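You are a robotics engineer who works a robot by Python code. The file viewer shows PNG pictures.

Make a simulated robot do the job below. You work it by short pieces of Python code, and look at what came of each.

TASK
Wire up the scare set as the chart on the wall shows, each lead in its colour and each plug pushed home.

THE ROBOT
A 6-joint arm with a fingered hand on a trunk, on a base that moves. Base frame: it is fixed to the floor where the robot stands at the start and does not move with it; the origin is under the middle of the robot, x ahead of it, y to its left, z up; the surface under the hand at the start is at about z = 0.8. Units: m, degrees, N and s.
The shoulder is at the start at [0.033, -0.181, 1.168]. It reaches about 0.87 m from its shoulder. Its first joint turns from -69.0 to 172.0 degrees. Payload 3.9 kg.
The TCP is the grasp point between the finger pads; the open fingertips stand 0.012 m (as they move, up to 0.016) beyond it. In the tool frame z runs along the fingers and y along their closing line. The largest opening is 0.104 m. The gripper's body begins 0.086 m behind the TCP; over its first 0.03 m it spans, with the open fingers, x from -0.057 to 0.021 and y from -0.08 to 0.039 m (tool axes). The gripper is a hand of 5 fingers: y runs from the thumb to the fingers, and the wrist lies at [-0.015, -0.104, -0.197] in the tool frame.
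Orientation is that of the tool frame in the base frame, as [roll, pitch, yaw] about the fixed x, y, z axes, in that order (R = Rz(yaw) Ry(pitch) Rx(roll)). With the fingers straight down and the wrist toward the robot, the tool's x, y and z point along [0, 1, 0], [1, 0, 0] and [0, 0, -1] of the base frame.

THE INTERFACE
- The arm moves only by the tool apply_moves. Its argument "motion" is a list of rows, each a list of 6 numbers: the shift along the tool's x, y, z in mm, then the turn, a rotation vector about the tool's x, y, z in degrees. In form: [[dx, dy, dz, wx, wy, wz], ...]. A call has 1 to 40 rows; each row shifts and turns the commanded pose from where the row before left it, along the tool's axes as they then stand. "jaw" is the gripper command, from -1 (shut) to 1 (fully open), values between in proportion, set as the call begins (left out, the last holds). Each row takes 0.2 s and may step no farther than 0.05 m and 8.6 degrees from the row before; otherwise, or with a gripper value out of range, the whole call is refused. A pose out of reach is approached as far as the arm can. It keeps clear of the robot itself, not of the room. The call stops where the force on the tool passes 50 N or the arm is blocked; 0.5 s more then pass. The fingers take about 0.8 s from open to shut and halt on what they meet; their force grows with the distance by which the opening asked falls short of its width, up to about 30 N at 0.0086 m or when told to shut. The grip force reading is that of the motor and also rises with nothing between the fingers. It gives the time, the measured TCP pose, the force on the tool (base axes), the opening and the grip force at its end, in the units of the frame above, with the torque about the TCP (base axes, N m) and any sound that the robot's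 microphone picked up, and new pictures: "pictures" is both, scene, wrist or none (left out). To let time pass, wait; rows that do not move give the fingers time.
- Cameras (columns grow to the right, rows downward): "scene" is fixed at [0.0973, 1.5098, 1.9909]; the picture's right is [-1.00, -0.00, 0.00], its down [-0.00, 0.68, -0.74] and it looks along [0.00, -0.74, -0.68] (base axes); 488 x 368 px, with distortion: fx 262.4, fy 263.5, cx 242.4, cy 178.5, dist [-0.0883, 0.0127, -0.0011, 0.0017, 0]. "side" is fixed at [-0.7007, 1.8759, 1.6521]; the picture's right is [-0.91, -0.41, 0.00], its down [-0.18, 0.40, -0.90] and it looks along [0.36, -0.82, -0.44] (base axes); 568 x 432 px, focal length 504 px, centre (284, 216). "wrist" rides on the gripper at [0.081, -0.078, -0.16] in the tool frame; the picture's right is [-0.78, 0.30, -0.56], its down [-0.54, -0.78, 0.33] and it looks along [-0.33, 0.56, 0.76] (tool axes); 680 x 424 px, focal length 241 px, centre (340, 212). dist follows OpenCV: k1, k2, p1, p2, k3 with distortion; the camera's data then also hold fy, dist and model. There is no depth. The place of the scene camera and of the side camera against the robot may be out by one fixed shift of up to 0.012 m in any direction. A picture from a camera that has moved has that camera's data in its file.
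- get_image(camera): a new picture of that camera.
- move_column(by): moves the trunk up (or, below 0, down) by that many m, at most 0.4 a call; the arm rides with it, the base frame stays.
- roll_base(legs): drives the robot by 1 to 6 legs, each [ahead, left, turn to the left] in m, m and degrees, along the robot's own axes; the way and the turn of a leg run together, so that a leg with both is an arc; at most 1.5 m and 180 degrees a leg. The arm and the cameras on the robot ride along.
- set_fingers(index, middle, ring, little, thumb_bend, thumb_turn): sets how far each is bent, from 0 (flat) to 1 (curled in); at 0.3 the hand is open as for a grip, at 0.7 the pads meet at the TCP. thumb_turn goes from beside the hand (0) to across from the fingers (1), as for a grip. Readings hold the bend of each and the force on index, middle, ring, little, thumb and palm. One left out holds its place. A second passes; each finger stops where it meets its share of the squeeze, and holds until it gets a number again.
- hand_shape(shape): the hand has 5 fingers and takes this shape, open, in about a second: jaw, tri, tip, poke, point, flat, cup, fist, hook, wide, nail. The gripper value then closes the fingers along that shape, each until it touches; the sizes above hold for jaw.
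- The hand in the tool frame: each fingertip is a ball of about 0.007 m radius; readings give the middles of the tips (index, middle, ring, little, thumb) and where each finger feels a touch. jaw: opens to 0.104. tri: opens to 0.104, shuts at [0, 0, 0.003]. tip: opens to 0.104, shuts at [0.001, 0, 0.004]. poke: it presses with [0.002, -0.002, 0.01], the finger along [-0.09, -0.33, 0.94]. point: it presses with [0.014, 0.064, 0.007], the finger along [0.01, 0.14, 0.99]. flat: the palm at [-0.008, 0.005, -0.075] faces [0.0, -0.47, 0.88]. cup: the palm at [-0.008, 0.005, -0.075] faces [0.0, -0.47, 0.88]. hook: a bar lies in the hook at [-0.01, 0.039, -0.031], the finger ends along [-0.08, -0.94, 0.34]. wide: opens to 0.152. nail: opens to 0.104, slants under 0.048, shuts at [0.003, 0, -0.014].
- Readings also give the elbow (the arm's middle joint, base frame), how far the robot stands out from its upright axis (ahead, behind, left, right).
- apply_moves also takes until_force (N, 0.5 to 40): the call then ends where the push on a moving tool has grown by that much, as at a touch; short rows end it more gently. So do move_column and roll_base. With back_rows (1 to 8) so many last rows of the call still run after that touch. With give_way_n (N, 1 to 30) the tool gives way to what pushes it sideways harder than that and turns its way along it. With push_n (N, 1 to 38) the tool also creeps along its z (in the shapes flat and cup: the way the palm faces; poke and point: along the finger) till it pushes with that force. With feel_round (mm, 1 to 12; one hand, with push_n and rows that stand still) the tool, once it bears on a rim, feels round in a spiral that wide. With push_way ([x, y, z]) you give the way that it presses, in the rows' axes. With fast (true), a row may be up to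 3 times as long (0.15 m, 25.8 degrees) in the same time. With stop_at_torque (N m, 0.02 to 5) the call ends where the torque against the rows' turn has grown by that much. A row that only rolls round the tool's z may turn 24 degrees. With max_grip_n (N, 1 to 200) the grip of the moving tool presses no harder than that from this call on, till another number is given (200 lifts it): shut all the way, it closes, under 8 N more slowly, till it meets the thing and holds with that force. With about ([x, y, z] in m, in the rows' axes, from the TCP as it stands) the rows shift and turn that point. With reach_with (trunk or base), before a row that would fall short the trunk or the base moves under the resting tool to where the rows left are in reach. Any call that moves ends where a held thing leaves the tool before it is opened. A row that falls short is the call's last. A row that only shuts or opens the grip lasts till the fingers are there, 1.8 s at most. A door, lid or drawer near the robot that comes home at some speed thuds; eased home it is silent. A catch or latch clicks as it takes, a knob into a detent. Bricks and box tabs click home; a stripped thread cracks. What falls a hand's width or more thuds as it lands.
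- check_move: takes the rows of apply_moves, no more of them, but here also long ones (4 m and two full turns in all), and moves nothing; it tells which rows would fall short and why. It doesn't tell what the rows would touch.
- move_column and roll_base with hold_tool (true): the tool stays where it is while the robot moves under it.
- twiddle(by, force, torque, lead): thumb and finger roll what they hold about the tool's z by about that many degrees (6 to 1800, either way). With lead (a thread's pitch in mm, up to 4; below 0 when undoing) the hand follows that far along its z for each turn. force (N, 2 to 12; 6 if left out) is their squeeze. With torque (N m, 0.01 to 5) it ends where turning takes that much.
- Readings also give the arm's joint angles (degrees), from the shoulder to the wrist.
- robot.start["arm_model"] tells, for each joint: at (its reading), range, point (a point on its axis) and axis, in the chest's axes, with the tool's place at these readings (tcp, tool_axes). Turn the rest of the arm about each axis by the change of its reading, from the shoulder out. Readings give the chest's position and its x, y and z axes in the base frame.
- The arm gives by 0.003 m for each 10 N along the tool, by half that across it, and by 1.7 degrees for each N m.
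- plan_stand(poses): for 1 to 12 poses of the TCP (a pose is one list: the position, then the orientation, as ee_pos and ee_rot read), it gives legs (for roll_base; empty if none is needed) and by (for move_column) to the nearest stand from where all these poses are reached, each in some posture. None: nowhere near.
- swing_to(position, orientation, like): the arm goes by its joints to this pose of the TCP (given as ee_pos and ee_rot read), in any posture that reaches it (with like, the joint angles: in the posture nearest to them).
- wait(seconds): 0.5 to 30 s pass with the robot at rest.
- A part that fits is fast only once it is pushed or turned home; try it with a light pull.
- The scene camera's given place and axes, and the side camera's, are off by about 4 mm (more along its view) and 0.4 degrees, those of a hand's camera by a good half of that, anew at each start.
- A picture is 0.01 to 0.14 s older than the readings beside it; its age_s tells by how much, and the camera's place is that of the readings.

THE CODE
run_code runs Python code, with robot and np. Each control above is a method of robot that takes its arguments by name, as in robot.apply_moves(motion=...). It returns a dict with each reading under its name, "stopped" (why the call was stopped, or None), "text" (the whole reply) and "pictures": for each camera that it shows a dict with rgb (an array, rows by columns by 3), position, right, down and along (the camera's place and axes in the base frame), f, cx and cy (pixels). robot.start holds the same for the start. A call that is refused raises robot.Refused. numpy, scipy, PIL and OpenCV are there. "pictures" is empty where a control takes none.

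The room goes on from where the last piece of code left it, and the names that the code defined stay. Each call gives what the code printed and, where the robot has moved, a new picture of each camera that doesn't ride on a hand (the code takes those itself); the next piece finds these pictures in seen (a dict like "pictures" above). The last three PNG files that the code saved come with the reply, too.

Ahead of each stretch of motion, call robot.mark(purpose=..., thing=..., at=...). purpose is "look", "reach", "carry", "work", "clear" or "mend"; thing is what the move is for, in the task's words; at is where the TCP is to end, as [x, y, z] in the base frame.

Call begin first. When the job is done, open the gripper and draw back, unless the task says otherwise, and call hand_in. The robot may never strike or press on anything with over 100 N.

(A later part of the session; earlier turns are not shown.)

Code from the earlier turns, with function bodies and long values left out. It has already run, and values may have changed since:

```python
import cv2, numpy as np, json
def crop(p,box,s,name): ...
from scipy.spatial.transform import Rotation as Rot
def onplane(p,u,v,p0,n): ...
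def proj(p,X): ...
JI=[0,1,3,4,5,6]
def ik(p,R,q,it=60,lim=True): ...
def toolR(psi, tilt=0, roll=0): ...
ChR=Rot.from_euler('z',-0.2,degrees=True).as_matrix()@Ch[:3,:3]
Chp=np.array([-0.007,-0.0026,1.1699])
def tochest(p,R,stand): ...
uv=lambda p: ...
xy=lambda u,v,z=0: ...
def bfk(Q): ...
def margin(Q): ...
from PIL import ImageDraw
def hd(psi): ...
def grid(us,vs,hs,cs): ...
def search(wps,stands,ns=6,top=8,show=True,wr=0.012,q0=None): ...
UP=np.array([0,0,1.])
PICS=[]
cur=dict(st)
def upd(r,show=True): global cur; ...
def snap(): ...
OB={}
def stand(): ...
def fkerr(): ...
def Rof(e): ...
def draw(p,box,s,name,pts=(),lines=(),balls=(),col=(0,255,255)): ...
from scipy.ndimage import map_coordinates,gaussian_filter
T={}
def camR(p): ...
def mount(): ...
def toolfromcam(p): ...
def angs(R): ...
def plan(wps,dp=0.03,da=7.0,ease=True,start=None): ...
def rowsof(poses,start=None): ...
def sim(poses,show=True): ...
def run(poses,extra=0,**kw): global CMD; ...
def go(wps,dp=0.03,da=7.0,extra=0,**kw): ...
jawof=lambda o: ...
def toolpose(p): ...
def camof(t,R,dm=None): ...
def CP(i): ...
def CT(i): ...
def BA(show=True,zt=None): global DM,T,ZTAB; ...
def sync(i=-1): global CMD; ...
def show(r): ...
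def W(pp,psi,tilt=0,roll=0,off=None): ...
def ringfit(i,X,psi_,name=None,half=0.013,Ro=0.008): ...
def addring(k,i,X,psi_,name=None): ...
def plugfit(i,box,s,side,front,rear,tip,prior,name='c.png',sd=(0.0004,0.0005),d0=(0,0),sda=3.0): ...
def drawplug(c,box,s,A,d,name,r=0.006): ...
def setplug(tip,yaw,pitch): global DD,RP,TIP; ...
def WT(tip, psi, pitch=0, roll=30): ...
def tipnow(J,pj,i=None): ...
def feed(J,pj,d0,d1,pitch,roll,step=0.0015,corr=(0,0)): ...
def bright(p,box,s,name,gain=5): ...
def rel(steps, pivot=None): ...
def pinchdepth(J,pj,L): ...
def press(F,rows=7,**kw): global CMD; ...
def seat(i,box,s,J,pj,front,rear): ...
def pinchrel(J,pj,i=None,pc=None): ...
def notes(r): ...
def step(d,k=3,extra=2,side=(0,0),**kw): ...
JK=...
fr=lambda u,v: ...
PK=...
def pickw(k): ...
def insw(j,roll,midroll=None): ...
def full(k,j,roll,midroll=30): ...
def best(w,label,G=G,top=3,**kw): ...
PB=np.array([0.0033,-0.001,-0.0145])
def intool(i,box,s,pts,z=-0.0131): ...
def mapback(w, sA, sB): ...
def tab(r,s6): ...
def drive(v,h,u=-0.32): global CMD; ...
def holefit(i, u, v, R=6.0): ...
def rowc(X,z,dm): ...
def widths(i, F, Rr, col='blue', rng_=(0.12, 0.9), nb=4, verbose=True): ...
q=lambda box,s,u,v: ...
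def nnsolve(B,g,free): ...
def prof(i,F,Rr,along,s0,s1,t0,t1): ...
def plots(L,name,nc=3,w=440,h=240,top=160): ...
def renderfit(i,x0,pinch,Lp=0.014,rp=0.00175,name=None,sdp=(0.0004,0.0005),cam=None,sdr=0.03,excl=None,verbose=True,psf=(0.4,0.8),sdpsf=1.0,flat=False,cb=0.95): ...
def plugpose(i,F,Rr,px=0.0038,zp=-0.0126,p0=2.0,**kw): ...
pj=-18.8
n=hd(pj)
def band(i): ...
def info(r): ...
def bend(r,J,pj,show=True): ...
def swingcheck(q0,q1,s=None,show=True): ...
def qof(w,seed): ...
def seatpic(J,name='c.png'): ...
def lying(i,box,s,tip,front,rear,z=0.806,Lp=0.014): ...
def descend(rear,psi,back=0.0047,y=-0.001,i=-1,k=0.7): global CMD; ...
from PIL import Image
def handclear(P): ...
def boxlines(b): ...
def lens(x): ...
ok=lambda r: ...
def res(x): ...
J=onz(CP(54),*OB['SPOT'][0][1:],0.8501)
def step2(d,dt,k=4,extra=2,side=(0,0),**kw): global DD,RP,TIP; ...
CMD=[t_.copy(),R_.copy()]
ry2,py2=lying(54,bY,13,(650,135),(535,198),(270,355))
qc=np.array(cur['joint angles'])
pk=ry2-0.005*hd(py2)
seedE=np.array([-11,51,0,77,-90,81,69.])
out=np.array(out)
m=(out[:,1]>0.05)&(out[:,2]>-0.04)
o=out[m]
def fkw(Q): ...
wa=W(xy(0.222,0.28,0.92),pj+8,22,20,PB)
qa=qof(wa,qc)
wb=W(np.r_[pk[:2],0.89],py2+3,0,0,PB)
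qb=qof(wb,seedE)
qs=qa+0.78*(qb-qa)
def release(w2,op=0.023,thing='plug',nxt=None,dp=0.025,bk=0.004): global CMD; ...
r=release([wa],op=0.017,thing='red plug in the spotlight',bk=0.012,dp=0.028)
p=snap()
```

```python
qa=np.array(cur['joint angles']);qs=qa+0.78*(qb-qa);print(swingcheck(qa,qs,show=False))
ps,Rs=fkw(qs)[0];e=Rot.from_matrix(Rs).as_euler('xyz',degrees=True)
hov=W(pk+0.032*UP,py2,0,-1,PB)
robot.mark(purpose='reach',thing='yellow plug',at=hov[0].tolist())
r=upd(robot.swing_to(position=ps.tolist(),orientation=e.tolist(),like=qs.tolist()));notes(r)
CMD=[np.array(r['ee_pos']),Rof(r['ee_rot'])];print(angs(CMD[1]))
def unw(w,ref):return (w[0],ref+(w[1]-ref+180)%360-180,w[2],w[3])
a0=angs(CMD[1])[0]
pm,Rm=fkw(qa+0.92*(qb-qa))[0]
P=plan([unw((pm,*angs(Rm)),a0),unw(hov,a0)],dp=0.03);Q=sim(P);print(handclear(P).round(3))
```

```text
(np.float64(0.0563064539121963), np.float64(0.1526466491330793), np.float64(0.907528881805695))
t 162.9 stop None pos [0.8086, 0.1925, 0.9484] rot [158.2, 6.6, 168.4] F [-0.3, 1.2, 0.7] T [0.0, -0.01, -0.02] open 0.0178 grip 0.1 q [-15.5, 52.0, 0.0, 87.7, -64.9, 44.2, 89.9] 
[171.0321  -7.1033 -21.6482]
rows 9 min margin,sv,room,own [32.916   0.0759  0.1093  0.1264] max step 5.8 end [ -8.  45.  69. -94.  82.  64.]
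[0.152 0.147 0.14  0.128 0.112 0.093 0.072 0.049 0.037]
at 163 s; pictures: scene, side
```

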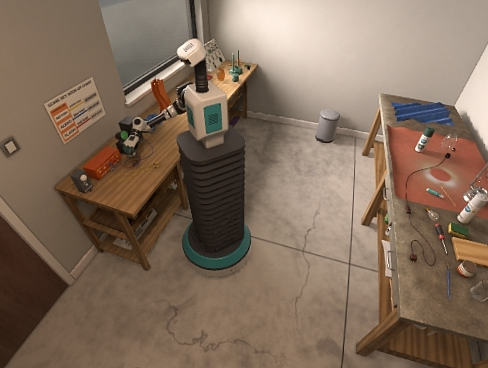

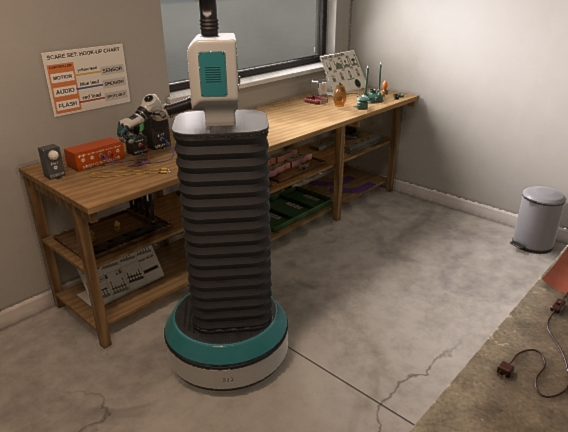

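```python
r=run(P,jaw=jawof(0.0145));notes(r);show(r)
p=snap();crop(p,(260,180,400,320),8,'a.png');Image.fromarray(p['rgb']).resize((1360,848),Image.LANCZOS).save('b.png')
```

```text
t 165.3 stop None pos [0.7226, 0.0899, 0.8232] rot [179.0, 0.0, -149.6] F [-0.2, 0.8, -0.1] T [0.01, 0.01, -0.02] open 0.0142 grip 0.0 q [-8.2, 45.9, 0.0, 68.6, -93.3, 81.8, 63.2] 
  meas-cmd mm [ 0.3 -0.8 -0.3] angs [-149.6   -0.    -1. ] tips [[0.0033, 0.0145, -0.0131], [-0.0075, -0.0038, -0.0465], [0.0029, -0.0146, -0.0144]] ff [0.0, 0.0, 0.0, 0.0, 0.1, 0.0]
{'finger forces': [0.0, 0.0, 0.0, 0.0, 0.1, 0.0], 'touch': None, 'mean force': None, 'bend': [0.73, 0.93, 0.95, 0.96, 0.5, 1.0]} [[0.0033, 0.0145, -0.0131], [0.0029, -0.0146, -0.0144]]
pic 59
at 165 s; pictures: scene, side, a.png, b.png
```

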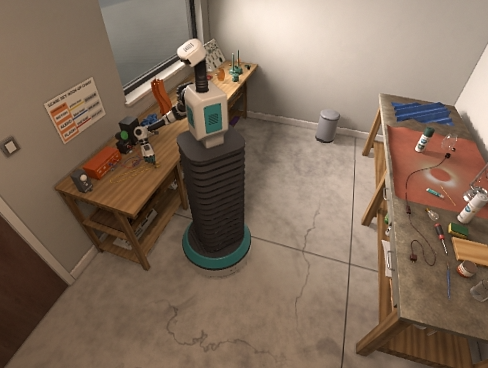

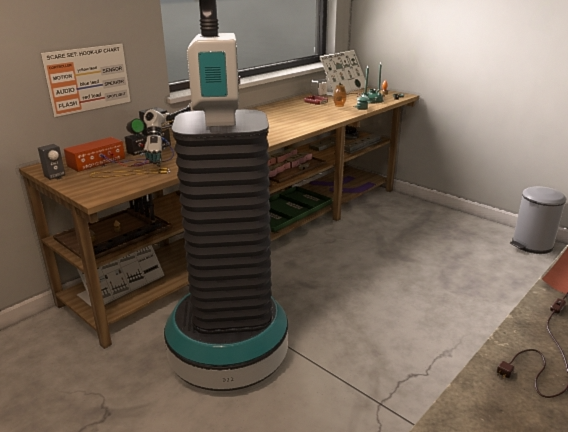

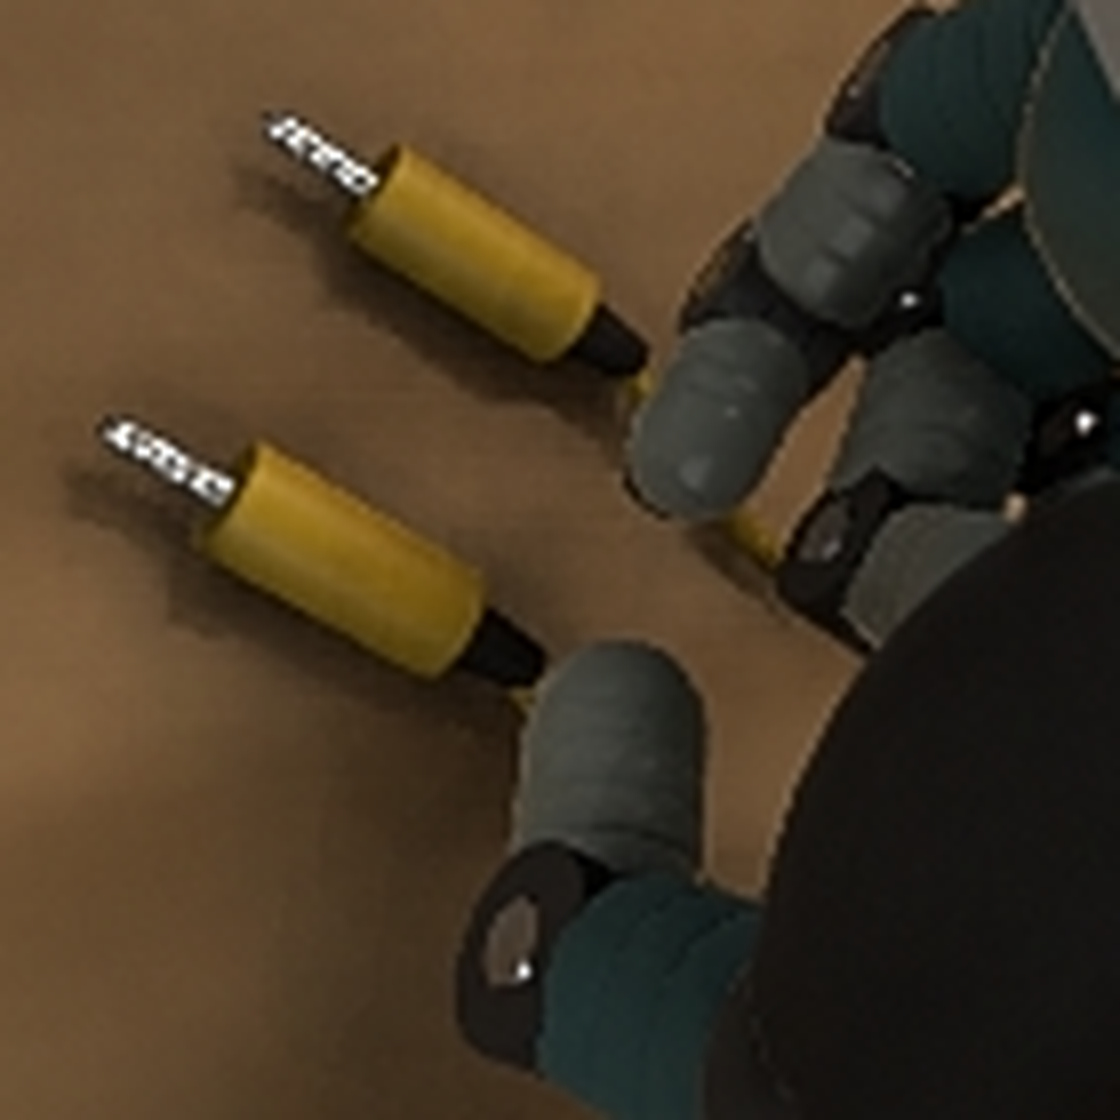

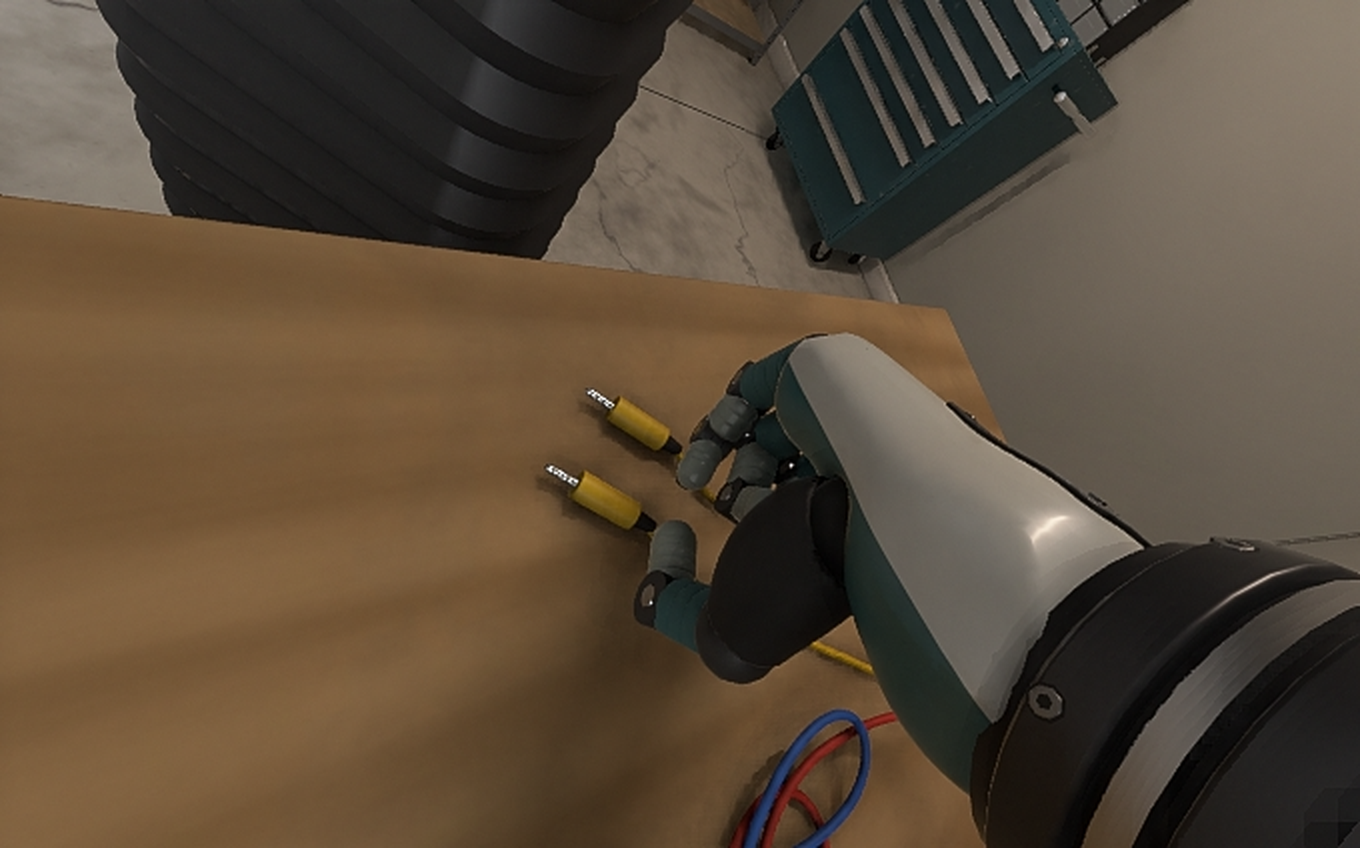

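```python
bH=(260,180,400,320)
rear,psi=lying(59,bH,8,(98,424),(232,495),(459,637));PK['y1']=lying(59,bH,8,(263,117),(375,192),(572,325))
robot.mark(purpose='reach',thing='yellow plug',at=[*(rear-0.008*hd(psi))[:2],0.792])
r=descend(rear,psi,back=0.0052,y=-0.0005)
```

```text
rear [0.717  0.0853 0.806 ] heading -150.0 pin,body 0.0149 0.0282
rear [0.6964 0.1196 0.806 ] heading -150.0 pin,body 0.0147 0.0277
rows 5 min margin,sv,room,own [32.8517  0.086   0.1065  0.1193] max step 1.6 end [ -5.  42.  62. -97.  82.  59.]
t 166.6 stop None pos [0.7248, 0.0892, 0.7947] rot [179.0, 0.0, -149.6] F [0.1, -0.5, -1.1] T [0.0, 0.0, -0.01] open 0.0142 grip 0.0 q [-5.4, 42.4, 0.0, 62.5, -96.6, 81.8, 59.1] 
  meas-cmd mm [ 0.8 -1.  -0.8] angs [-149.6   -0.    -1. ] tips [[0.0033, 0.0145, -0.0131], [-0.0075, -0.0038, -0.0465], [0.0029, -0.0146, -0.0144]] ff [0.1, 0.1, 0.1, 0.0, 0.0, 0.0]
t 167.7 stop None pos [0.7243, 0.0914, 0.7931] rot [178.9, 0.0, -149.6] F [-0.6, 0.3, 3.3] T [-0.02, 0.05, -0.01] open 0.0146 grip 0.0 q [-5.0, 42.1, 0.0, 61.7, -96.9, 81.9, 58.6] 
{'finger forces': [2.6, 0.1, 0.0, 0.1, 0.4, 0.0], 'touch': [[0.0068, 0.0101, -0.008], None, None, None, [0.0028, -0.0154, -0.0073]], 'mean force': [0.19, 0.07, 0.99], 'bend': [0.73, 0.93, 0.95, 0.96, 0.5, 1.0]} [[0.0025, 0.0143, -0.0141], [0.0029, -0.0146, -0.0144]]
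pic 60
at 168 s; pictures: scene, side, a.png
```

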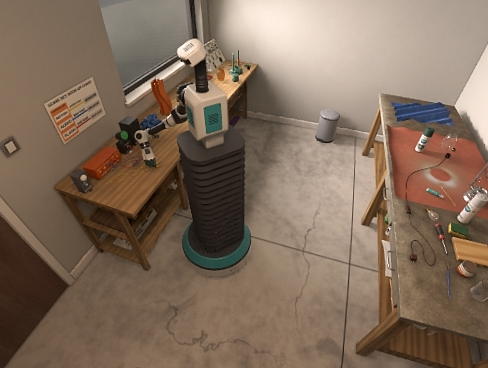

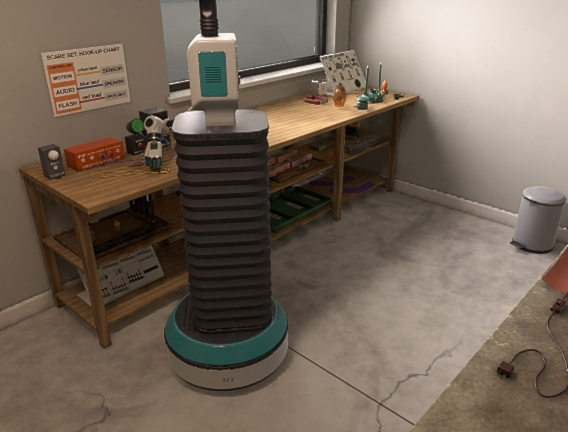

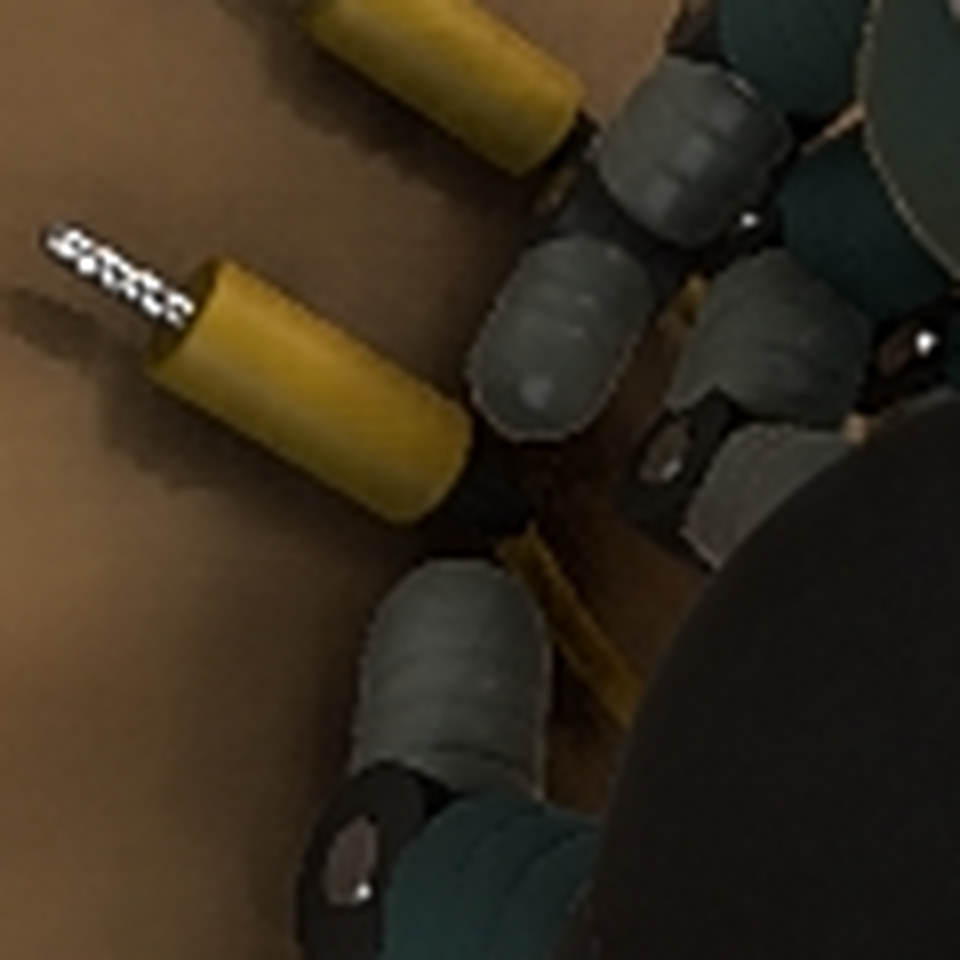

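```python
bD=(280,190,400,310)
rr_,d_=intool(60,bD,8,[(40,232),(187,315),(433,464)])
dx,dy=rr_[0]*1e3-8.7,rr_[1]*1e3+1.6;print(dx,dy)
r=upd(robot.apply_moves(motion=[[float(np.clip(dx,-2,2)),float(np.clip(dy,-2.5,2.5)),0,0,0,0]]+[[0]*6]*5,push_n=3,jaw=-1,max_grip_n=6.5));show(r);notes(r)
p=snap();crop(p,bD,8,'a.png')
CMD=[toolpose(p)[0]-0.001*UP,CMD[1]]
```

```text
rear in tool [ 10.2  -0.5 -13.1] yaw -1.2 [np.float64(0.0146), np.float64(0.027)]
1.5239870182022806 1.0807451685430336
t 169.4 stop None pos [0.7227, 0.0909, 0.7925] rot [179.0, 0.0, -149.8] F [-0.6, -0.1, 4.7] T [-0.01, 0.08, -0.02] open 0.0037 grip 6.6 q [-5.4, 42.1, 0.0, 62.0, -96.9, 81.6, 58.7] 
{'finger forces': [6.5, 0.0, 0.0, 0.0, 4.8, 0.1], 'touch': [[0.0047, 0.0047, -0.0115], None, None, None, [0.0041, -0.0059, -0.014]], 'mean force': [-0.1, 0.32, 2.85], 'bend': [0.76, 0.98, 1.0, 1.0, 0.5, 1.0]} [[0.004, 0.0076, -0.0145], [0.0018, -0.0102, -0.0159]]
pic 61
at 169 s; pictures: scene, side, a.png
```

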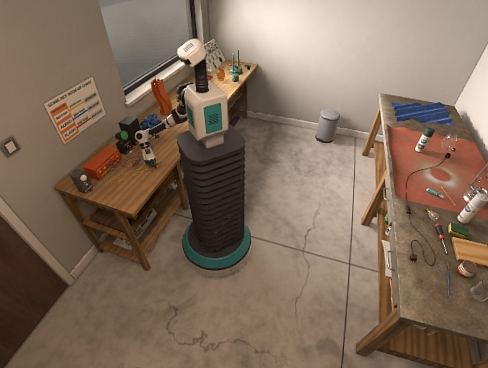

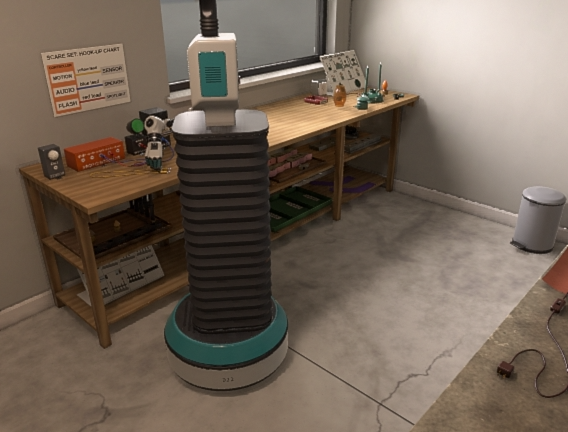

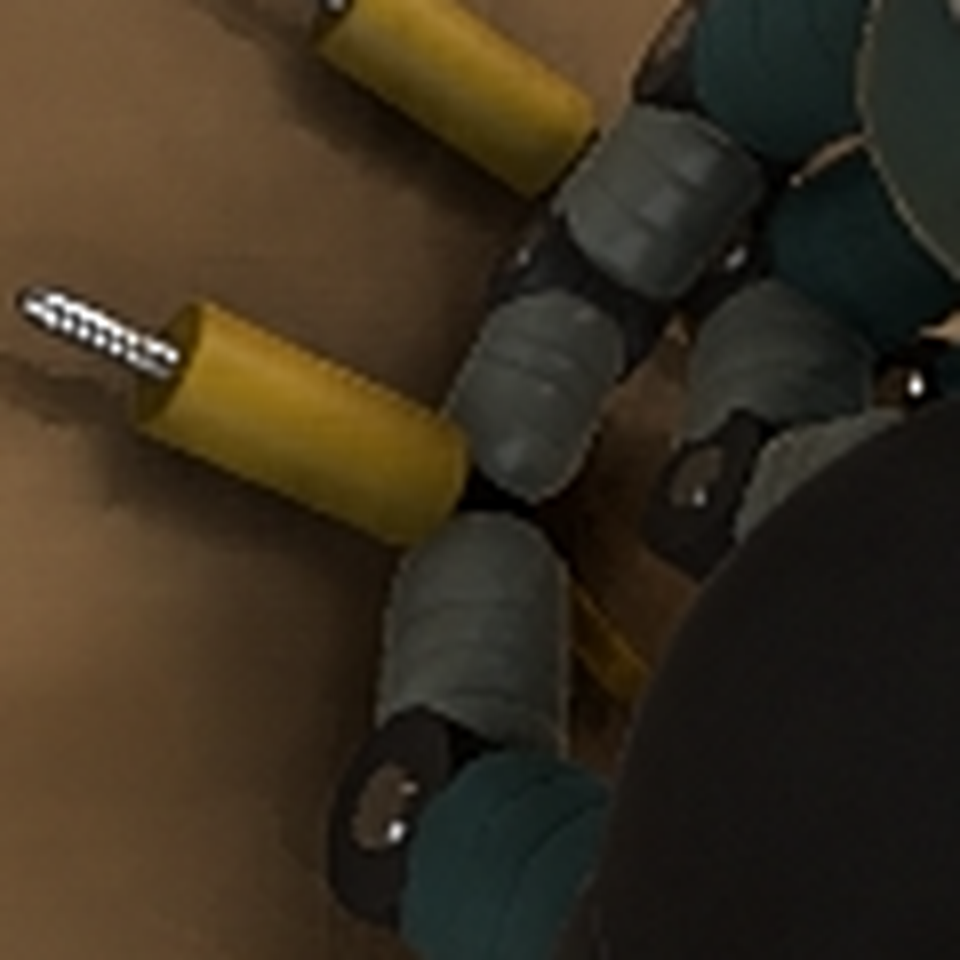

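```python
c=CT(61)
for nm,(u_,v_),x_ in[('tip back',(455,400),0.004),('dip',(490,300),0.006),('dip2',(560,205),0.006),('mid',(620,115),0.006),('pip',(635,90),0.007),('pip2',(695,5),0.007)]:
    X=onplane(c,*q(bD,8,u_,v_),np.array([x_,0,0]),np.array([1.,0,0]));y,z=X[1]+0.002,-(X[2]+0.0125)
    print(nm,(X*1e3).round(1),[(rl,round((y*np.cos(np.radians(rl))+z*np.sin(np.radians(rl)))*1e3),round((z*np.cos(np.radians(rl))-y*np.sin(np.radians(rl)))*1e3)) for rl in(5,10,15,20)])
def tab2(w,seed,Gs):
    rr=search(w,Gs,q0=seed,show=False,wr=0.005);return {(round(uv([*a[:2],0])[0],2),round(uv([*a[:2],0])[1],2),int(a[2])):(m,q0_,q1_) for s,a,q0_,q1_,m in rr}
Gs=grid([-0.32],np.arange(0.39,0.64,0.03),[40,45,50,55,60],[0])
lookM=lambda rl:[W(JK['MOTION']-0.14*n+0.03*UP,pj,3,20,PB),W(JK['MOTION']-0.08*n,pj,0,rl,PB),W(JK['MOTION']-0.025*n,pj,0,rl,PB)]
A_=tab2(lookM(12),[-20,68,0,82,-115,78,-25],Gs);B_=tab2(pickw('y1'),[-30,65,0,85,-75,70,80],Gs)
for k in sorted(A_):print(k,A_[k][0].round(3),A_[k][1][JI].round(),A_[k][2][JI].round(),'|',(B_[k][0].round(3),B_[k][1][JI].round()) if k in B_ else None)
print({k:B_[k][0][:2].round(3).tolist() for k in sorted(B_)})
```

```text
tip back [ 4.  14.3  0.9] [(5, 15, -15), (10, 14, -16), (15, 12, -17), (20, 11, -18)]
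dip [ 6.  24.2 -3. ] [(5, 25, -12), (10, 24, -14), (15, 23, -16), (20, 21, -18)]
dip2 [  6.   33.4 -11. ] [(5, 35, -5), (10, 35, -8), (15, 34, -11), (20, 33, -14)]
mid [  6.   42.7 -17.2] [(5, 45, 1), (10, 45, -3), (15, 44, -7), (20, 44, -11)]
pip [  7.   43.8 -20.4] [(5, 46, 4), (10, 46, 0), (15, 46, -4), (20, 46, -8)]
pip2 [  7.   52.1 -26.9] [(5, 55, 10), (10, 56, 5), (15, 56, 0), (20, 56, -5)]
(np.float64(-0.32), np.float64(0.39), 60) [7.043 0.023 0.076 0.138] [ -12.   64.   75. -122.   86.  -22.] [  31.   51.   20. -157.   84.  -57.] | None
(np.float64(-0.32), np.float64(0.42), 55) [4.416 0.029 0.076 0.134] [  -8.   60.   77. -127.   89.  -25.] [  31.   49.   24. -160.   85.  -58.] | None
(np.float64(-0.32), np.float64(0.42), 60) [16.231  0.038  0.076  0.144] [ -22.   70.   78. -114.   79.  -20.] [  20.   55.   29. -148.   85.  -56.] | None
(np.float64(-0.32), np.float64(0.45), 50) [1.048 0.033 0.076 0.129] [  -5.   57.   78. -132.   92.  -29.] [  33.   47.   26. -163.   86.  -60.] | None
(np.float64(-0.32), np.float64(0.45), 55) [12.095  0.042  0.076  0.14 ] [ -17.   66.   79. -120.   83.  -23.] [  22.   52.   32. -152.   87.  -57.] | None
(np.float64(-0.32), np.float64(0.45), 60) [24.123  0.036  0.076  0.149] [ -35.   78.   80. -104.   68.  -17.] [  11.   58.   35. -140.   85.  -54.] | None
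(np.float64(-0.32), np.float64(0.48), 50) [7.783 0.044 0.076 0.135] [ -13.   63.   80. -125.   86.  -27.] [  25.   50.   33. -156.   87.  -59.] | None
(np.float64(-0.32), np.float64(0.48), 55) [19.056  0.048  0.076  0.145] [ -28.   73.   81. -112.   74.  -21.] [  14.   55.   36. -145.   86.  -56.] | None
(np.float64(-0.32), np.float64(0.51), 45) [3.291 0.045 0.076 0.13 ] [  -9.   60.   81. -130.   89.  -32.] [  28.   47.   34. -161.   87.  -62.] | None
(np.float64(-0.32), np.float64(0.51), 50) [13.931  0.05   0.076  0.141] [ -22.   69.   81. -118.   79.  -25.] [  18.   53.   37. -150.   87.  -59.] | None
(np.float64(-0.32), np.float64(0.51), 55) [21.912  0.02   0.076  0.15 ] [ -44.   84.   82. -100.   60.  -19.] [   7.   58.   39. -138.   84.  -56.] | None
(np.float64(-0.32), np.float64(0.54), 45) [8.796 0.051 0.076 0.136] [ -17.   65.   82. -124.   83.  -30.] [  22.   50.   37. -155.   87.  -62.] | None
(np.float64(-0.32), np.float64(0.54), 50) [19.938  0.04   0.076  0.146] [ -34.   77.   82. -109.   69.  -23.] [  11.   56.   40. -144.   85.  -59.] | None
(np.float64(-0.32), np.float64(0.57), 40) [3.666 0.05  0.076 0.131] [ -12.   62.   82. -129.   86.  -35.] [  26.   47.   36. -160.   87.  -65.] | None
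(np.float64(-0.32), np.float64(0.57), 45) [14.177  0.052  0.076  0.142] [ -26.   72.   82. -116.   75.  -29.] [  16.   53.   40. -150.   86.  -62.] | None
(np.float64(-0.32), np.float64(0.6), 40) [8.47  0.053 0.076 0.137] [ -20.   68.   82. -122.   80.  -34.] [  21.   50.   39. -156.   86.  -66.] | None
(np.float64(-0.32), np.float64(0.6), 45) [19.508  0.031  0.076  0.146] [ -39.   81.   83. -107.   63.  -27.] [  11.   56.   41. -144.   84.  -62.] | None
(np.float64(-0.32), np.float64(0.63), 40) [13.194  0.047  0.076  0.142] [ -29.   74.   82. -115.   71.  -33.] [  16.   53.   40. -151.   84.  -67.] | None
{(np.float64(-0.32), np.float64(0.39), 40): [30.092, 0.051], (np.float64(-0.32), np.float64(0.39), 45): [7.659, 0.009], (np.float64(-0.32), np.float64(0.42), 40): [19.098, 0.031]}
at 169 s; pictures: none, as the robot has not moved
```

```python
J=T['MOTION'].copy();p0=CMD[0].copy();a0=angs(CMD[1]);lift=[(p0+0.008*k*UP,CMD[1]) for k in(1,2,3)]
def qat(w,s,seed):return ik(*tochest(w[0],toolR(*w[1:]),s),seed)
for v_,h_ in[(0.54,48),(0.54,50),(0.51,52),(0.57,45),(0.57,47)]:
    sB=np.array([*xy(-0.32,v_)[:2],h_,0])
    lookB=W(J-0.135*n+0.028*UP,pj-4,3,16,PB)
    pre=W(xy(0.18,0.30,0.885),-105,0,4,PB);post=mapback(pre,sB,stand())
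    P=lift+plan([(p0+0.045*UP+0.004*n,a0[0]+4,0,0),pre],start=lift[-1]);Q=sim(P,show=False)
    rr=search([post,lookB,W(J-0.08*n,pj-5,2,7,PB),W(J-0.027*n,pj-5,2,7,PB)],[sB],q0=Q[-1],show=False)
    print(v_,h_,'post',uv(post[0]).round(3),round(post[1]),Q[-1][JI].round(),(rr[0][3][JI].round(),rr[0][4].round(3)) if rr else None,qat(lookB,sB,[-20,68,0,82,-115,78,-25])[JI].round())
```

```text
0.54 48 post [0.176 0.615] -87 [   2.   49.   70. -114.  107.   30.] (array([  20.,   51.,   37., -157.,   90.,  -54.]), array([6.418, 0.049, 0.068, 0.134])) [ -18.   66.   79. -122.   85.  -26.]
0.54 50 post [0.173 0.632] -85 [   2.   49.   70. -114.  107.   30.] (array([  16.,   53.,   38., -152.,   89.,  -53.]), array([6.941, 0.05 , 0.068, 0.134])) [ -24.   70.   79. -117.   80.  -23.]
0.51 52 post [0.169 0.619] -83 [   2.   49.   70. -114.  107.   30.] (array([  19.,   53.,   35., -154.,   90.,  -52.]), array([6.928, 0.047, 0.068, 0.134])) [ -21.   68.   79. -119.   84.  -22.]
0.57 45 post [0.179 0.619] -90 [   2.   49.   70. -114.  107.   30.] (array([  20.,   51.,   38., -158.,   89.,  -56.]), array([6.125, 0.05 , 0.068, 0.134])) [ -19.   67.   80. -123.   85.  -28.]
0.57 47 post [0.177 0.636] -88 [   2.   49.   70. -114.  107.   30.] (array([  16.,   53.,   39., -153.,   89.,  -55.]), array([6.758, 0.052, 0.068, 0.134])) [ -25.   71.   80. -118.   80.  -25.]
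at 169 s; pictures: none, as the robot has not moved
```

```python
v_,h_=0.55,49
sB=np.array([*xy(-0.32,v_)[:2],h_,0]);lookB=W(J-0.135*n+0.028*UP,pj-4,3,16,PB)
pre=W(xy(0.18,0.295,0.885),-105,0,15,PB)
P=lift+plan([(p0+0.045*UP+0.004*n,a0[0]+4,0,0),pre],start=lift[-1]);Q=sim(P)
rr=search([mapback(pre,sB,stand()),lookB,W(J-0.08*n,pj-5,2,7,PB),W(J-0.027*n,pj-5,2,7,PB)],[sB],q0=Q[-1]);assert rr and rr[0][4][0]>8
robot.mark(purpose='carry',thing='yellow plug',at=lookB[0].tolist())
r=run(lift);notes(r)
if ok(r):
    r=go([(p0+0.045*UP+0.004*n,a0[0]+4,0,0),pre]);notes(r);show(r)
    if ok(r):
        r=drive(v_,h_);show(r)
        if ok(r):r=go([lookB]);notes(r);show(r)
p=snap();crop(p,(275,212,355,272),12,'a.png');Image.fromarray(p['rgb']).resize((1360,848),Image.LANCZOS).save('b.png');print(proj(CP(-1),J))
```

```text
rows 11 min margin,sv,room,own [17.7601  0.0783  0.095   0.1205] max step 5.0 end [  -7.   54.   81. -111.   95.   37.]
0.75 uv [-0.32  0.55] [49.  0.] [  -7   54   81 -111   95   37] [  16   53   38 -153   89  -54] [11.257  0.051  0.068  0.142]
t 170.4 stop None pos [0.7225, 0.0913, 0.8161] rot [179.1, 0.0, -149.8] F [-0.4, -0.1, -0.5] T [0.02, 0.04, -0.02] open 0.0019 grip 3.2 q [-7.8, 44.9, 0.0, 67.5, -94.2, 81.6, 62.4] 
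  meas-cmd mm [0.2 0.8 0.5] angs [-149.8   -0.    -0.9] tips [[0.0042, 0.0074, -0.0131], [-0.0079, -0.0043, -0.0544], [0.0029, -0.0109, -0.0149]] ff [2.3, 0.1, 0.1, 0.1, 2.1, 0.0]
rows 8 min margin,sv,room,own [17.7601  0.0783  0.095   0.1275] max step 5.0 end [  -7.   54.   81. -111.   95.   37.]
t 172.4 stop None pos [0.7479, 0.0297, 0.8705] rot [-165.0, 0.1, -105.2] F [-0.5, 0.5, 0.2] T [0.0, 0.03, -0.02] open 0.0019 grip 2.6 q [-7.6, 54.7, 0.0, 80.9, -110.7, 94.8, 36.6] 
  meas-cmd mm [ 1.5 -0.2 -0.2] angs [-105.2   -0.1   15. ] tips [[0.0042, 0.0074, -0.0131], [-0.0074, -0.0036, -0.0541], [0.0029, -0.0109, -0.0149]] ff [2.3, 0.0, 0.0, 0.0, 2.0, 0.0]
{'finger forces': [2.3, 0.0, 0.0, 0.0, 2.0, 0.0], 'touch': [[0.0035, 0.0015, -0.0131], None, None, None, [0.0038, -0.0049, -0.0134]], 'mean force': None, 'bend': [0.75, 0.98, 0.99, 1.0, 0.5, 1.0]} [[0.0042, 0.0074, -0.0131], [0.0029, -0.0109, -0.0149]]
t 174.4 stop None pos [0.8489, 0.3495, 0.8687] rot [-165.2, 0.1, -85.9] F [0.0, 0.0, -0.2] T [0.01, 0.02, 0.0] open 0.0018 grip 2.8 q [-7.5, 54.6, 0.0, 80.9, -110.8, 94.9, 36.7] 
  stand [-0.3236  0.5528] 49.3 meas-cmd [ 3.4 -2.3 -2. ] ff [2.3, 0.0, 0.1, 0.0, 2.0, 0.0]
{'finger forces': [2.3, 0.0, 0.1, 0.0, 2.0, 0.0], 'touch': [[0.0038, 0.0007, -0.0136], None, None, None, [0.0045, -0.0043, -0.0134]], 'mean force': None, 'bend': [0.75, 0.98, 0.99, 1.0, 0.5, 1.0]} [[0.0042, 0.0074, -0.0131], [0.0029, -0.0109, -0.0149]]
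rows 10 min margin,sv,room,own [18.9211  0.0518  0.1566  0.144 ] max step 7.3 end [ -26.   71.   79. -116.   79.  -24.]
t 176.9 stop None pos [0.9104, 0.2226, 0.8618] rot [-164.2, -2.8, -24.0] F [-0.7, -0.5, 0.5] T [-0.02, 0.0, 0.0] open 0.0018 grip 3.4 q [-25.7, 71.6, 0.0, 78.5, -115.6, 79.0, -24.2] 
  meas-cmd mm [ 2.8 -3.9 -1.8] angs [-23.2   2.9  15.8] tips [[0.0042, 0.0074, -0.0131], [-0.0078, -0.0028, -0.0536], [0.0029, -0.0109, -0.0149]] ff [2.2, 0.1, 0.1, 0.0, 1.9, 0.0]
{'finger forces': [2.2, 0.1, 0.1, 0.0, 1.9, 0.0], 'touch': [[0.0038, 0.0025, -0.0123], None, None, None, [0.0048, -0.0048, -0.0135]], 'mean force': None, 'bend': [0.75, 0.98, 0.99, 1.0, 0.5, 1.0]} [[0.0042, 0.0074, -0.0131], [0.0029, -0.0109, -0.0149]]
pic 62
[156.6048 178.0236]
at 177 s; pictures: scene, side, a.png, b.png
```

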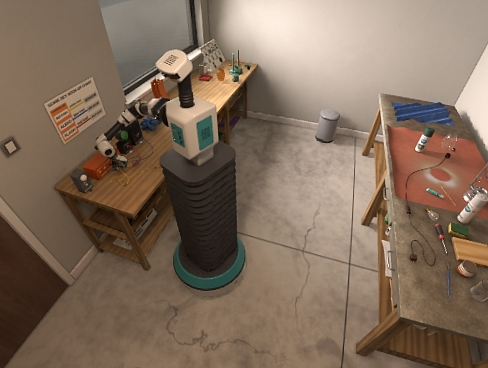

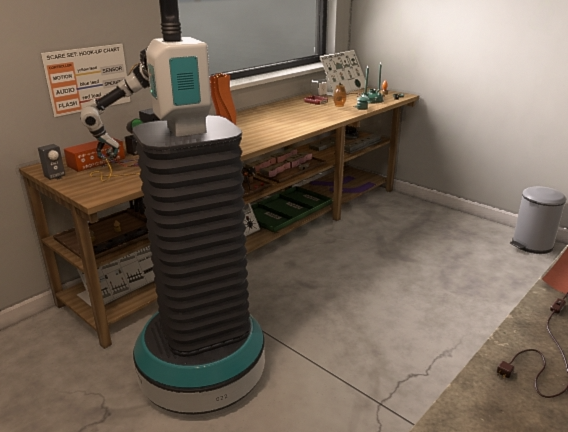

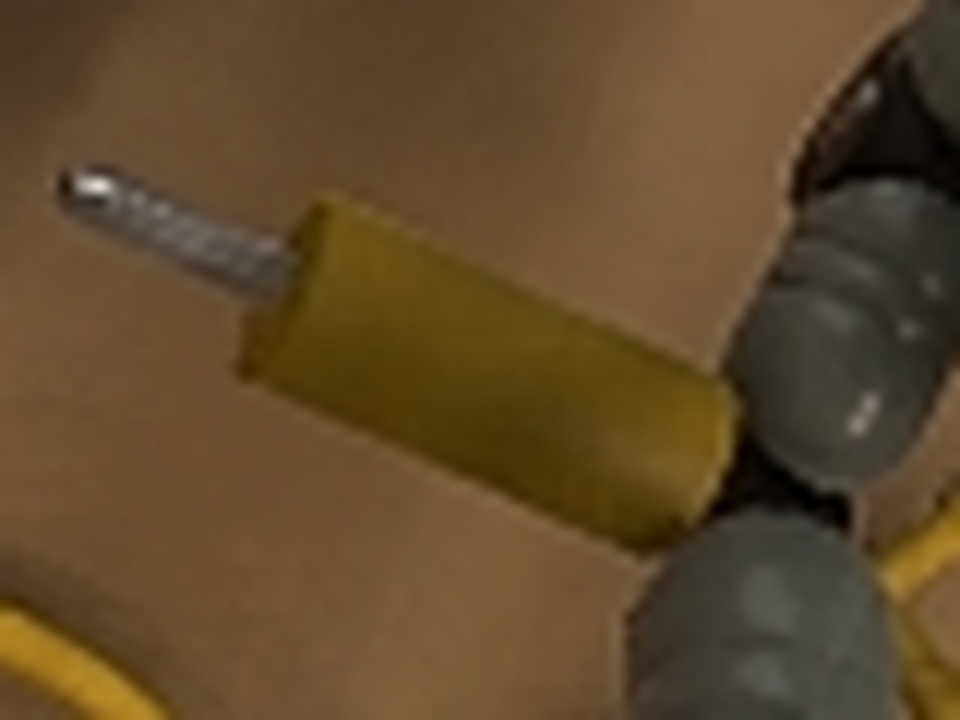

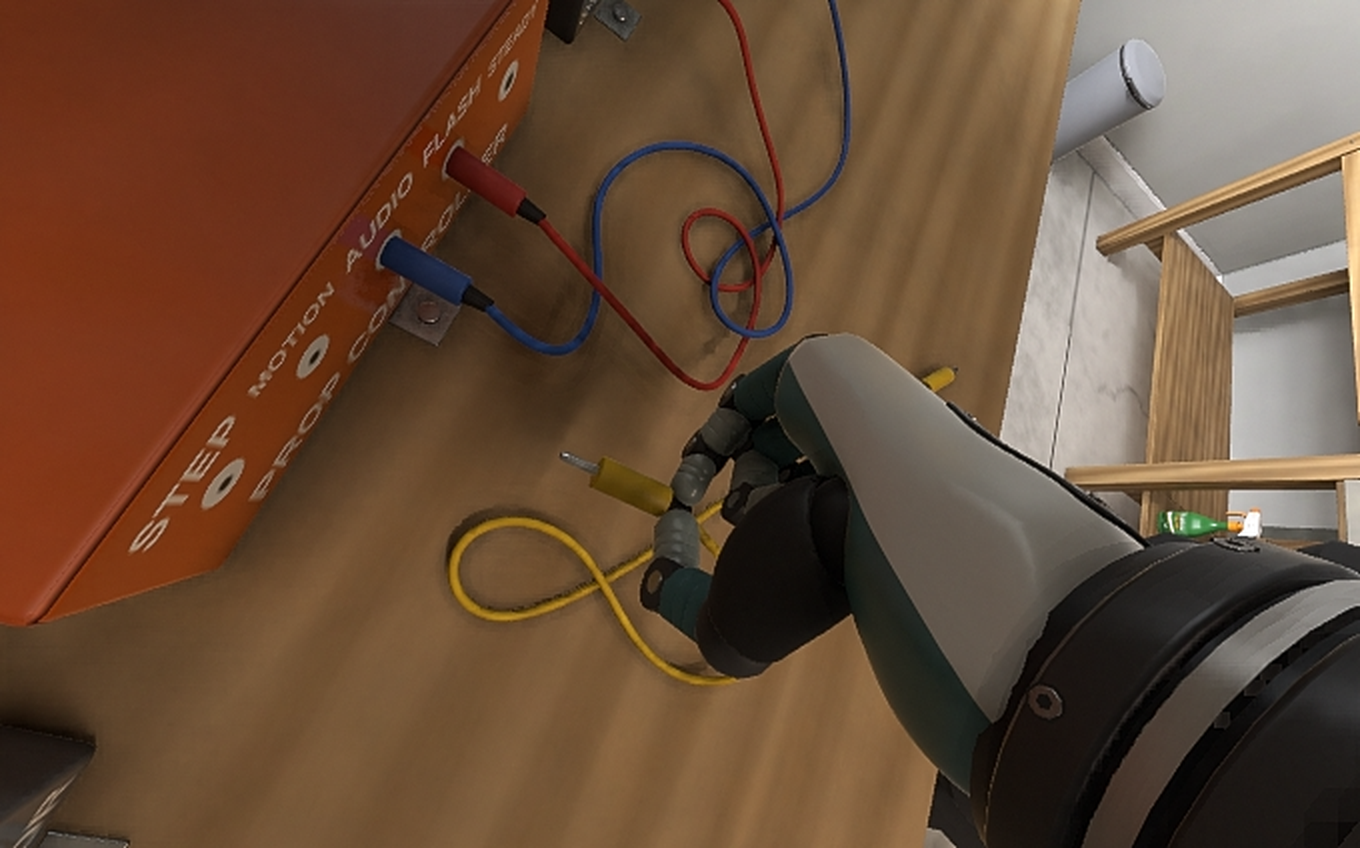

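```python
for k in('STEP','MOTION','STEADY'):
    u0,v0=proj(CP(62),T[k]);u,v,_=holefit(62,u0,v0);OB[k].append((62,u,v));print(k,u-u0,v-v0)
BA(show=['STEP','MOTION','STEADY'],zt=(0.7999,0.0005));print((PICS[62]['pose'][0]-toolpose(PICS[62])[0])*1e3)
print('calib: plug z in tool',toolpose(PICS[61])[0][2]-0.806,toolpose(PICS[60])[0][2]-0.806)
for p0_ in(0,3):
    A,d,x=plugpose(61,q(bD,8,172,362),q(bD,8,432,492),p0=p0_,zp=-0.0142,sdr=0.15,psf=(0.42,0.6),sdpsf=0.3)
    A,d,x=plugpose(60,q(bD,8,187,315),q(bD,8,433,464),p0=p0_,zp=-0.0133,sdr=0.15,psf=(0.42,0.6),sdpsf=0.3)
bP=(275,212,355,272)
for p0_ in(0,4,8):
    A,d,x=plugpose(62,q(bP,12,283,285),q(bP,12,688,468),p0=p0_,zp=-0.0127,sdr=0.15,psf=(0.42,0.6),sdpsf=0.3)
```

```text
STEP 0.8264397290941474 0.5529900397973222
MOTION 0.6561256774490971 0.7375934094190484
STEADY 0.37278667448086367 1.0553361118147322
cost 34.1 n 165 mount mm [ 0.1 -1.5  2.1] deg [-0.12  0.13 -0.02] sd [0.4 0.4 0.6] table 0.8001 0.4
STEP [1.0511 0.2219 0.85  ] [0.3 0.3 0.6] [(33, -0.1, -0.1), (1, 0.2, 0.0), (2, -0.1, 0.1), (40, -0.1, 0.2), (41, 0.1, 0.2), (45, 0.1, 0.0), (62, -0.0, 0.0)]
MOTION [1.0365 0.1793 0.85  ] [0.3 0.3 0.6] [(33, -0.0, -0.1), (1, 0.0, -0.1), (2, -0.2, 0.1), (40, 0.0, -0.0), (41, 0.1, -0.1), (45, -0.0, 0.0), (62, -0.0, -0.1)]
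STEADY [0.9927 0.0515 0.85  ] [0.3 0.3 0.6] [(33, -0.1, 0.1), (1, 0.2, -0.0), (2, -0.1, 0.1), (40, 0.0, 0.1), (45, -0.0, 0.0), (54, 0.1, -0.2), (62, -0.0, -0.1)]
[ 0.2481 -0.2533  0.2078]
calib: plug z in tool -0.013411334167084621 -0.01240786662593818
61 front x 37.5 yaw -5.9 pitch 1.5 pinch -2.5 -14.5 r 5.99 psf 0.42 0.45 L 14.0 | sd pitch 0.1 tip [ 51.5  -7.4 -13.2] rms 1.0
60 front x 38.4 yaw -0.1 pitch 0.2 pinch -1.3 -13.8 r 5.94 psf 0.42 0.41 L 13.9 | sd pitch 0.1 tip [ 52.4  -1.4 -13.6] rms 1.0
61 front x 37.2 yaw -5.3 pitch 2.7 pinch -2.5 -14.4 r 6.02 psf 0.43 0.46 L 14.0 | sd pitch 0.1 tip [ 51.1  -6.9 -12.2] rms 1.0
60 front x 37.9 yaw 0.3 pitch 1.0 pinch -0.9 -13.0 r 5.98 psf 0.43 0.41 L 14.0 | sd pitch 0.2 tip [ 51.9  -0.7 -12.2] rms 1.1
62 front x 38.2 yaw -4.5 pitch 4.4 pinch -3.0 -13.3 r 5.70 psf 0.44 0.58 L 14.0 | sd pitch 0.3 tip [52.1 -6.8 -9.6] rms 0.8
62 front x 38.1 yaw -4.3 pitch 4.9 pinch -3.0 -13.3 r 5.71 psf 0.44 0.57 L 14.0 | sd pitch 0.3 tip [52.  -6.6 -9.1] rms 0.8
62 front x 38.0 yaw -4.1 pitch 5.2 pinch -2.9 -13.1 r 5.73 psf 0.44 0.58 L 14.0 | sd pitch 0.3 tip [51.9 -6.4 -8.7] rms 0.8
at 177 s; pictures: none, as the robot has not moved
```

```python
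L=[];
AX={61:(q(bD,8,172,362),q(bD,8,432,492)),62:(q(bP,12,283,285),q(bP,12,688,468))}
def show2(items,name,s=14):
    ims=[]
    for i,(F,Rr) in items:
        im=PICS[i]['rgb'].astype(float);F=np.array(F);a=np.array(Rr)-F;a/=np.linalg.norm(a);b=np.array([-a[1],a[0]])
        ss=np.arange(-28,48,1/s);tt=np.arange(-14,14,1/s);X=F+ss[None,:,None]*a+tt[:,None,None]*b
        I=np.stack([map_coordinates(im[...,k],[X[...,1]-.5,X[...,0]-.5],order=3) for k in range(3)],-1);ims.append(np.clip(I*1.6,0,255))
    im=Image.fromarray(np.vstack(ims).astype(np.uint8));d=ImageDraw.Draw(im)
    for t in range(-25,48,5):d.line([((t+28)*s,0),((t+28)*s,12)],fill='cyan');d.text(((t+28)*s+2,12),str(t),fill='cyan')
    for k in range(len(ims)):d.line([(0,(14+28*k)*s),(30,(14+28*k)*s)],fill='cyan');d.line([(im.width-30,(14+28*k)*s),(im.width,(14+28*k)*s)],fill='cyan')
    im.save(name)
from PIL import ImageDraw
show2(list(AX.items()),'a.png')
for i,(F,Rr) in AX.items():
    s_,I=prof(i,F,Rr,True,-26,-18,-1,1);print(i,'tip',np.c_[s_[::4],I[::4].round()].tolist())
    s_,I=prof(i,F,Rr,True,34,43,-1.5,1.5);print(i,'rear',np.c_[s_[::4],I[::4].round()].round(1).tolist())
```

```text
61 tip [[-26.0, 105.0, 78.0, 49.0], [-25.599999999999994, 105.0, 78.0, 49.0], [-25.19999999999999, 104.0, 77.0, 49.0], [-24.799999999999983, 103.0, 77.0, 49.0], [-24.399999999999977, 102.0, 76.0, 49.0], [-23.99999999999997, 102.0, 76.0, 48.0], [-23.599999999999966, 101.0, 76.0, 48.0], [-23.19999999999996, 100.0, 75.0, 47.0], [-22.799999999999955, 100.0, 74.0, 47.0], [-22.39999999999995, 100.0, 75.0, 48.0], [-21.999999999999943, 101.0, 76.0, 51.0], [-21.599999999999937, 99.0, 76.0, 52.0], [-21.199999999999932, 94.0, 72.0, 50.0], [-20.799999999999926, 83.0, 64.0, 43.0], [-20.39999999999992, 75.0, 57.0, 39.0], [-19.999999999999915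, 76.0, 60.0, 45.0], [-19.59999999999991, 86.0, 72.0, 59.0], [-19.199999999999903, 92.0, 80.0, 68.0], [-18.799999999999898, 90.0, 79.0, 70.0], [-18.399999999999892, 89.0, 80.0, 72.0]]
61 rear [[34.0, 83.0, 64.0, 13.0], [34.4, 82.0, 63.0, 13.0], [34.8, 81.0, 62.0, 12.0], [35.2, 79.0, 60.0, 12.0], [35.6, 78.0, 59.0, 11.0], [36.0, 76.0, 58.0, 11.0], [36.4, 75.0, 57.0, 10.0], [36.8, 74.0, 56.0, 10.0], [37.2, 72.0, 55.0, 10.0], [37.6, 71.0, 55.0, 11.0], [38.0, 72.0, 55.0, 14.0], [38.4, 73.0, 57.0, 18.0], [38.8, 71.0, 57.0, 21.0], [39.2, 62.0, 49.0, 18.0], [39.6, 44.0, 33.0, 10.0], [40.0, 25.0, 16.0, 3.0], [40.4, 12.0, 6.0, 1.0], [40.8, 10.0, 6.0, 3.0], [41.2, 13.0, 10.0, 7.0], [41.6, 18.0, 16.0, 12.0], [42.0, 24.0, 21.0, 17.0], [42.4, 30.0, 27.0, 22.0], [42.8, 35.0, 32.0, 28.0]]
62 tip [[-26.0, 92.0, 66.0, 42.0], [-25.599999999999994, 92.0, 67.0, 42.0], [-25.19999999999999, 93.0, 68.0, 43.0], [-24.799999999999983, 94.0, 69.0, 44.0], [-24.399999999999977, 94.0, 69.0, 44.0], [-23.99999999999997, 95.0, 69.0, 44.0], [-23.599999999999966, 97.0, 70.0, 45.0], [-23.19999999999996, 99.0, 72.0, 46.0], [-22.799999999999955, 100.0, 73.0, 47.0], [-22.39999999999995, 100.0, 73.0, 47.0], [-21.999999999999943, 102.0, 76.0, 50.0], [-21.599999999999937, 107.0, 82.0, 56.0], [-21.199999999999932, 109.0, 84.0, 61.0], [-20.799999999999926, 96.0, 74.0, 53.0], [-20.39999999999992, 71.0, 51.0, 33.0], [-19.999999999999915, 54.0, 37.0, 21.0], [-19.59999999999991, 62.0, 47.0, 34.0], [-19.199999999999903, 86.0, 73.0, 63.0], [-18.799999999999898, 106.0, 96.0, 88.0], [-18.399999999999892, 115.0, 106.0, 99.0]]
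62 rear [[34.0, 112.0, 84.0, 32.0], [34.4, 114.0, 85.0, 33.0], [34.8, 115.0, 87.0, 34.0], [35.2, 116.0, 87.0, 34.0], [35.6, 116.0, 88.0, 33.0], [36.0, 117.0, 89.0, 34.0], [36.4, 118.0, 90.0, 34.0], [36.8, 119.0, 91.0, 35.0], [37.2, 120.0, 90.0, 35.0], [37.6, 119.0, 89.0, 34.0], [38.0, 118.0, 88.0, 33.0], [38.4, 120.0, 91.0, 37.0], [38.8, 125.0, 98.0, 46.0], [39.2, 126.0, 100.0, 52.0], [39.6, 109.0, 86.0, 44.0], [40.0, 76.0, 57.0, 24.0], [40.4, 42.0, 26.0, 5.0], [40.8, 21.0, 10.0, -3.0], [41.2, 16.0, 7.0, -1.0], [41.6, 17.0, 11.0, 4.0], [42.0, 18.0, 13.0, 6.0], [42.4, 17.0, 14.0, 8.0], [42.8, 18.0, 15.0, 11.0]]
at 177 s; pictures: a.png
```

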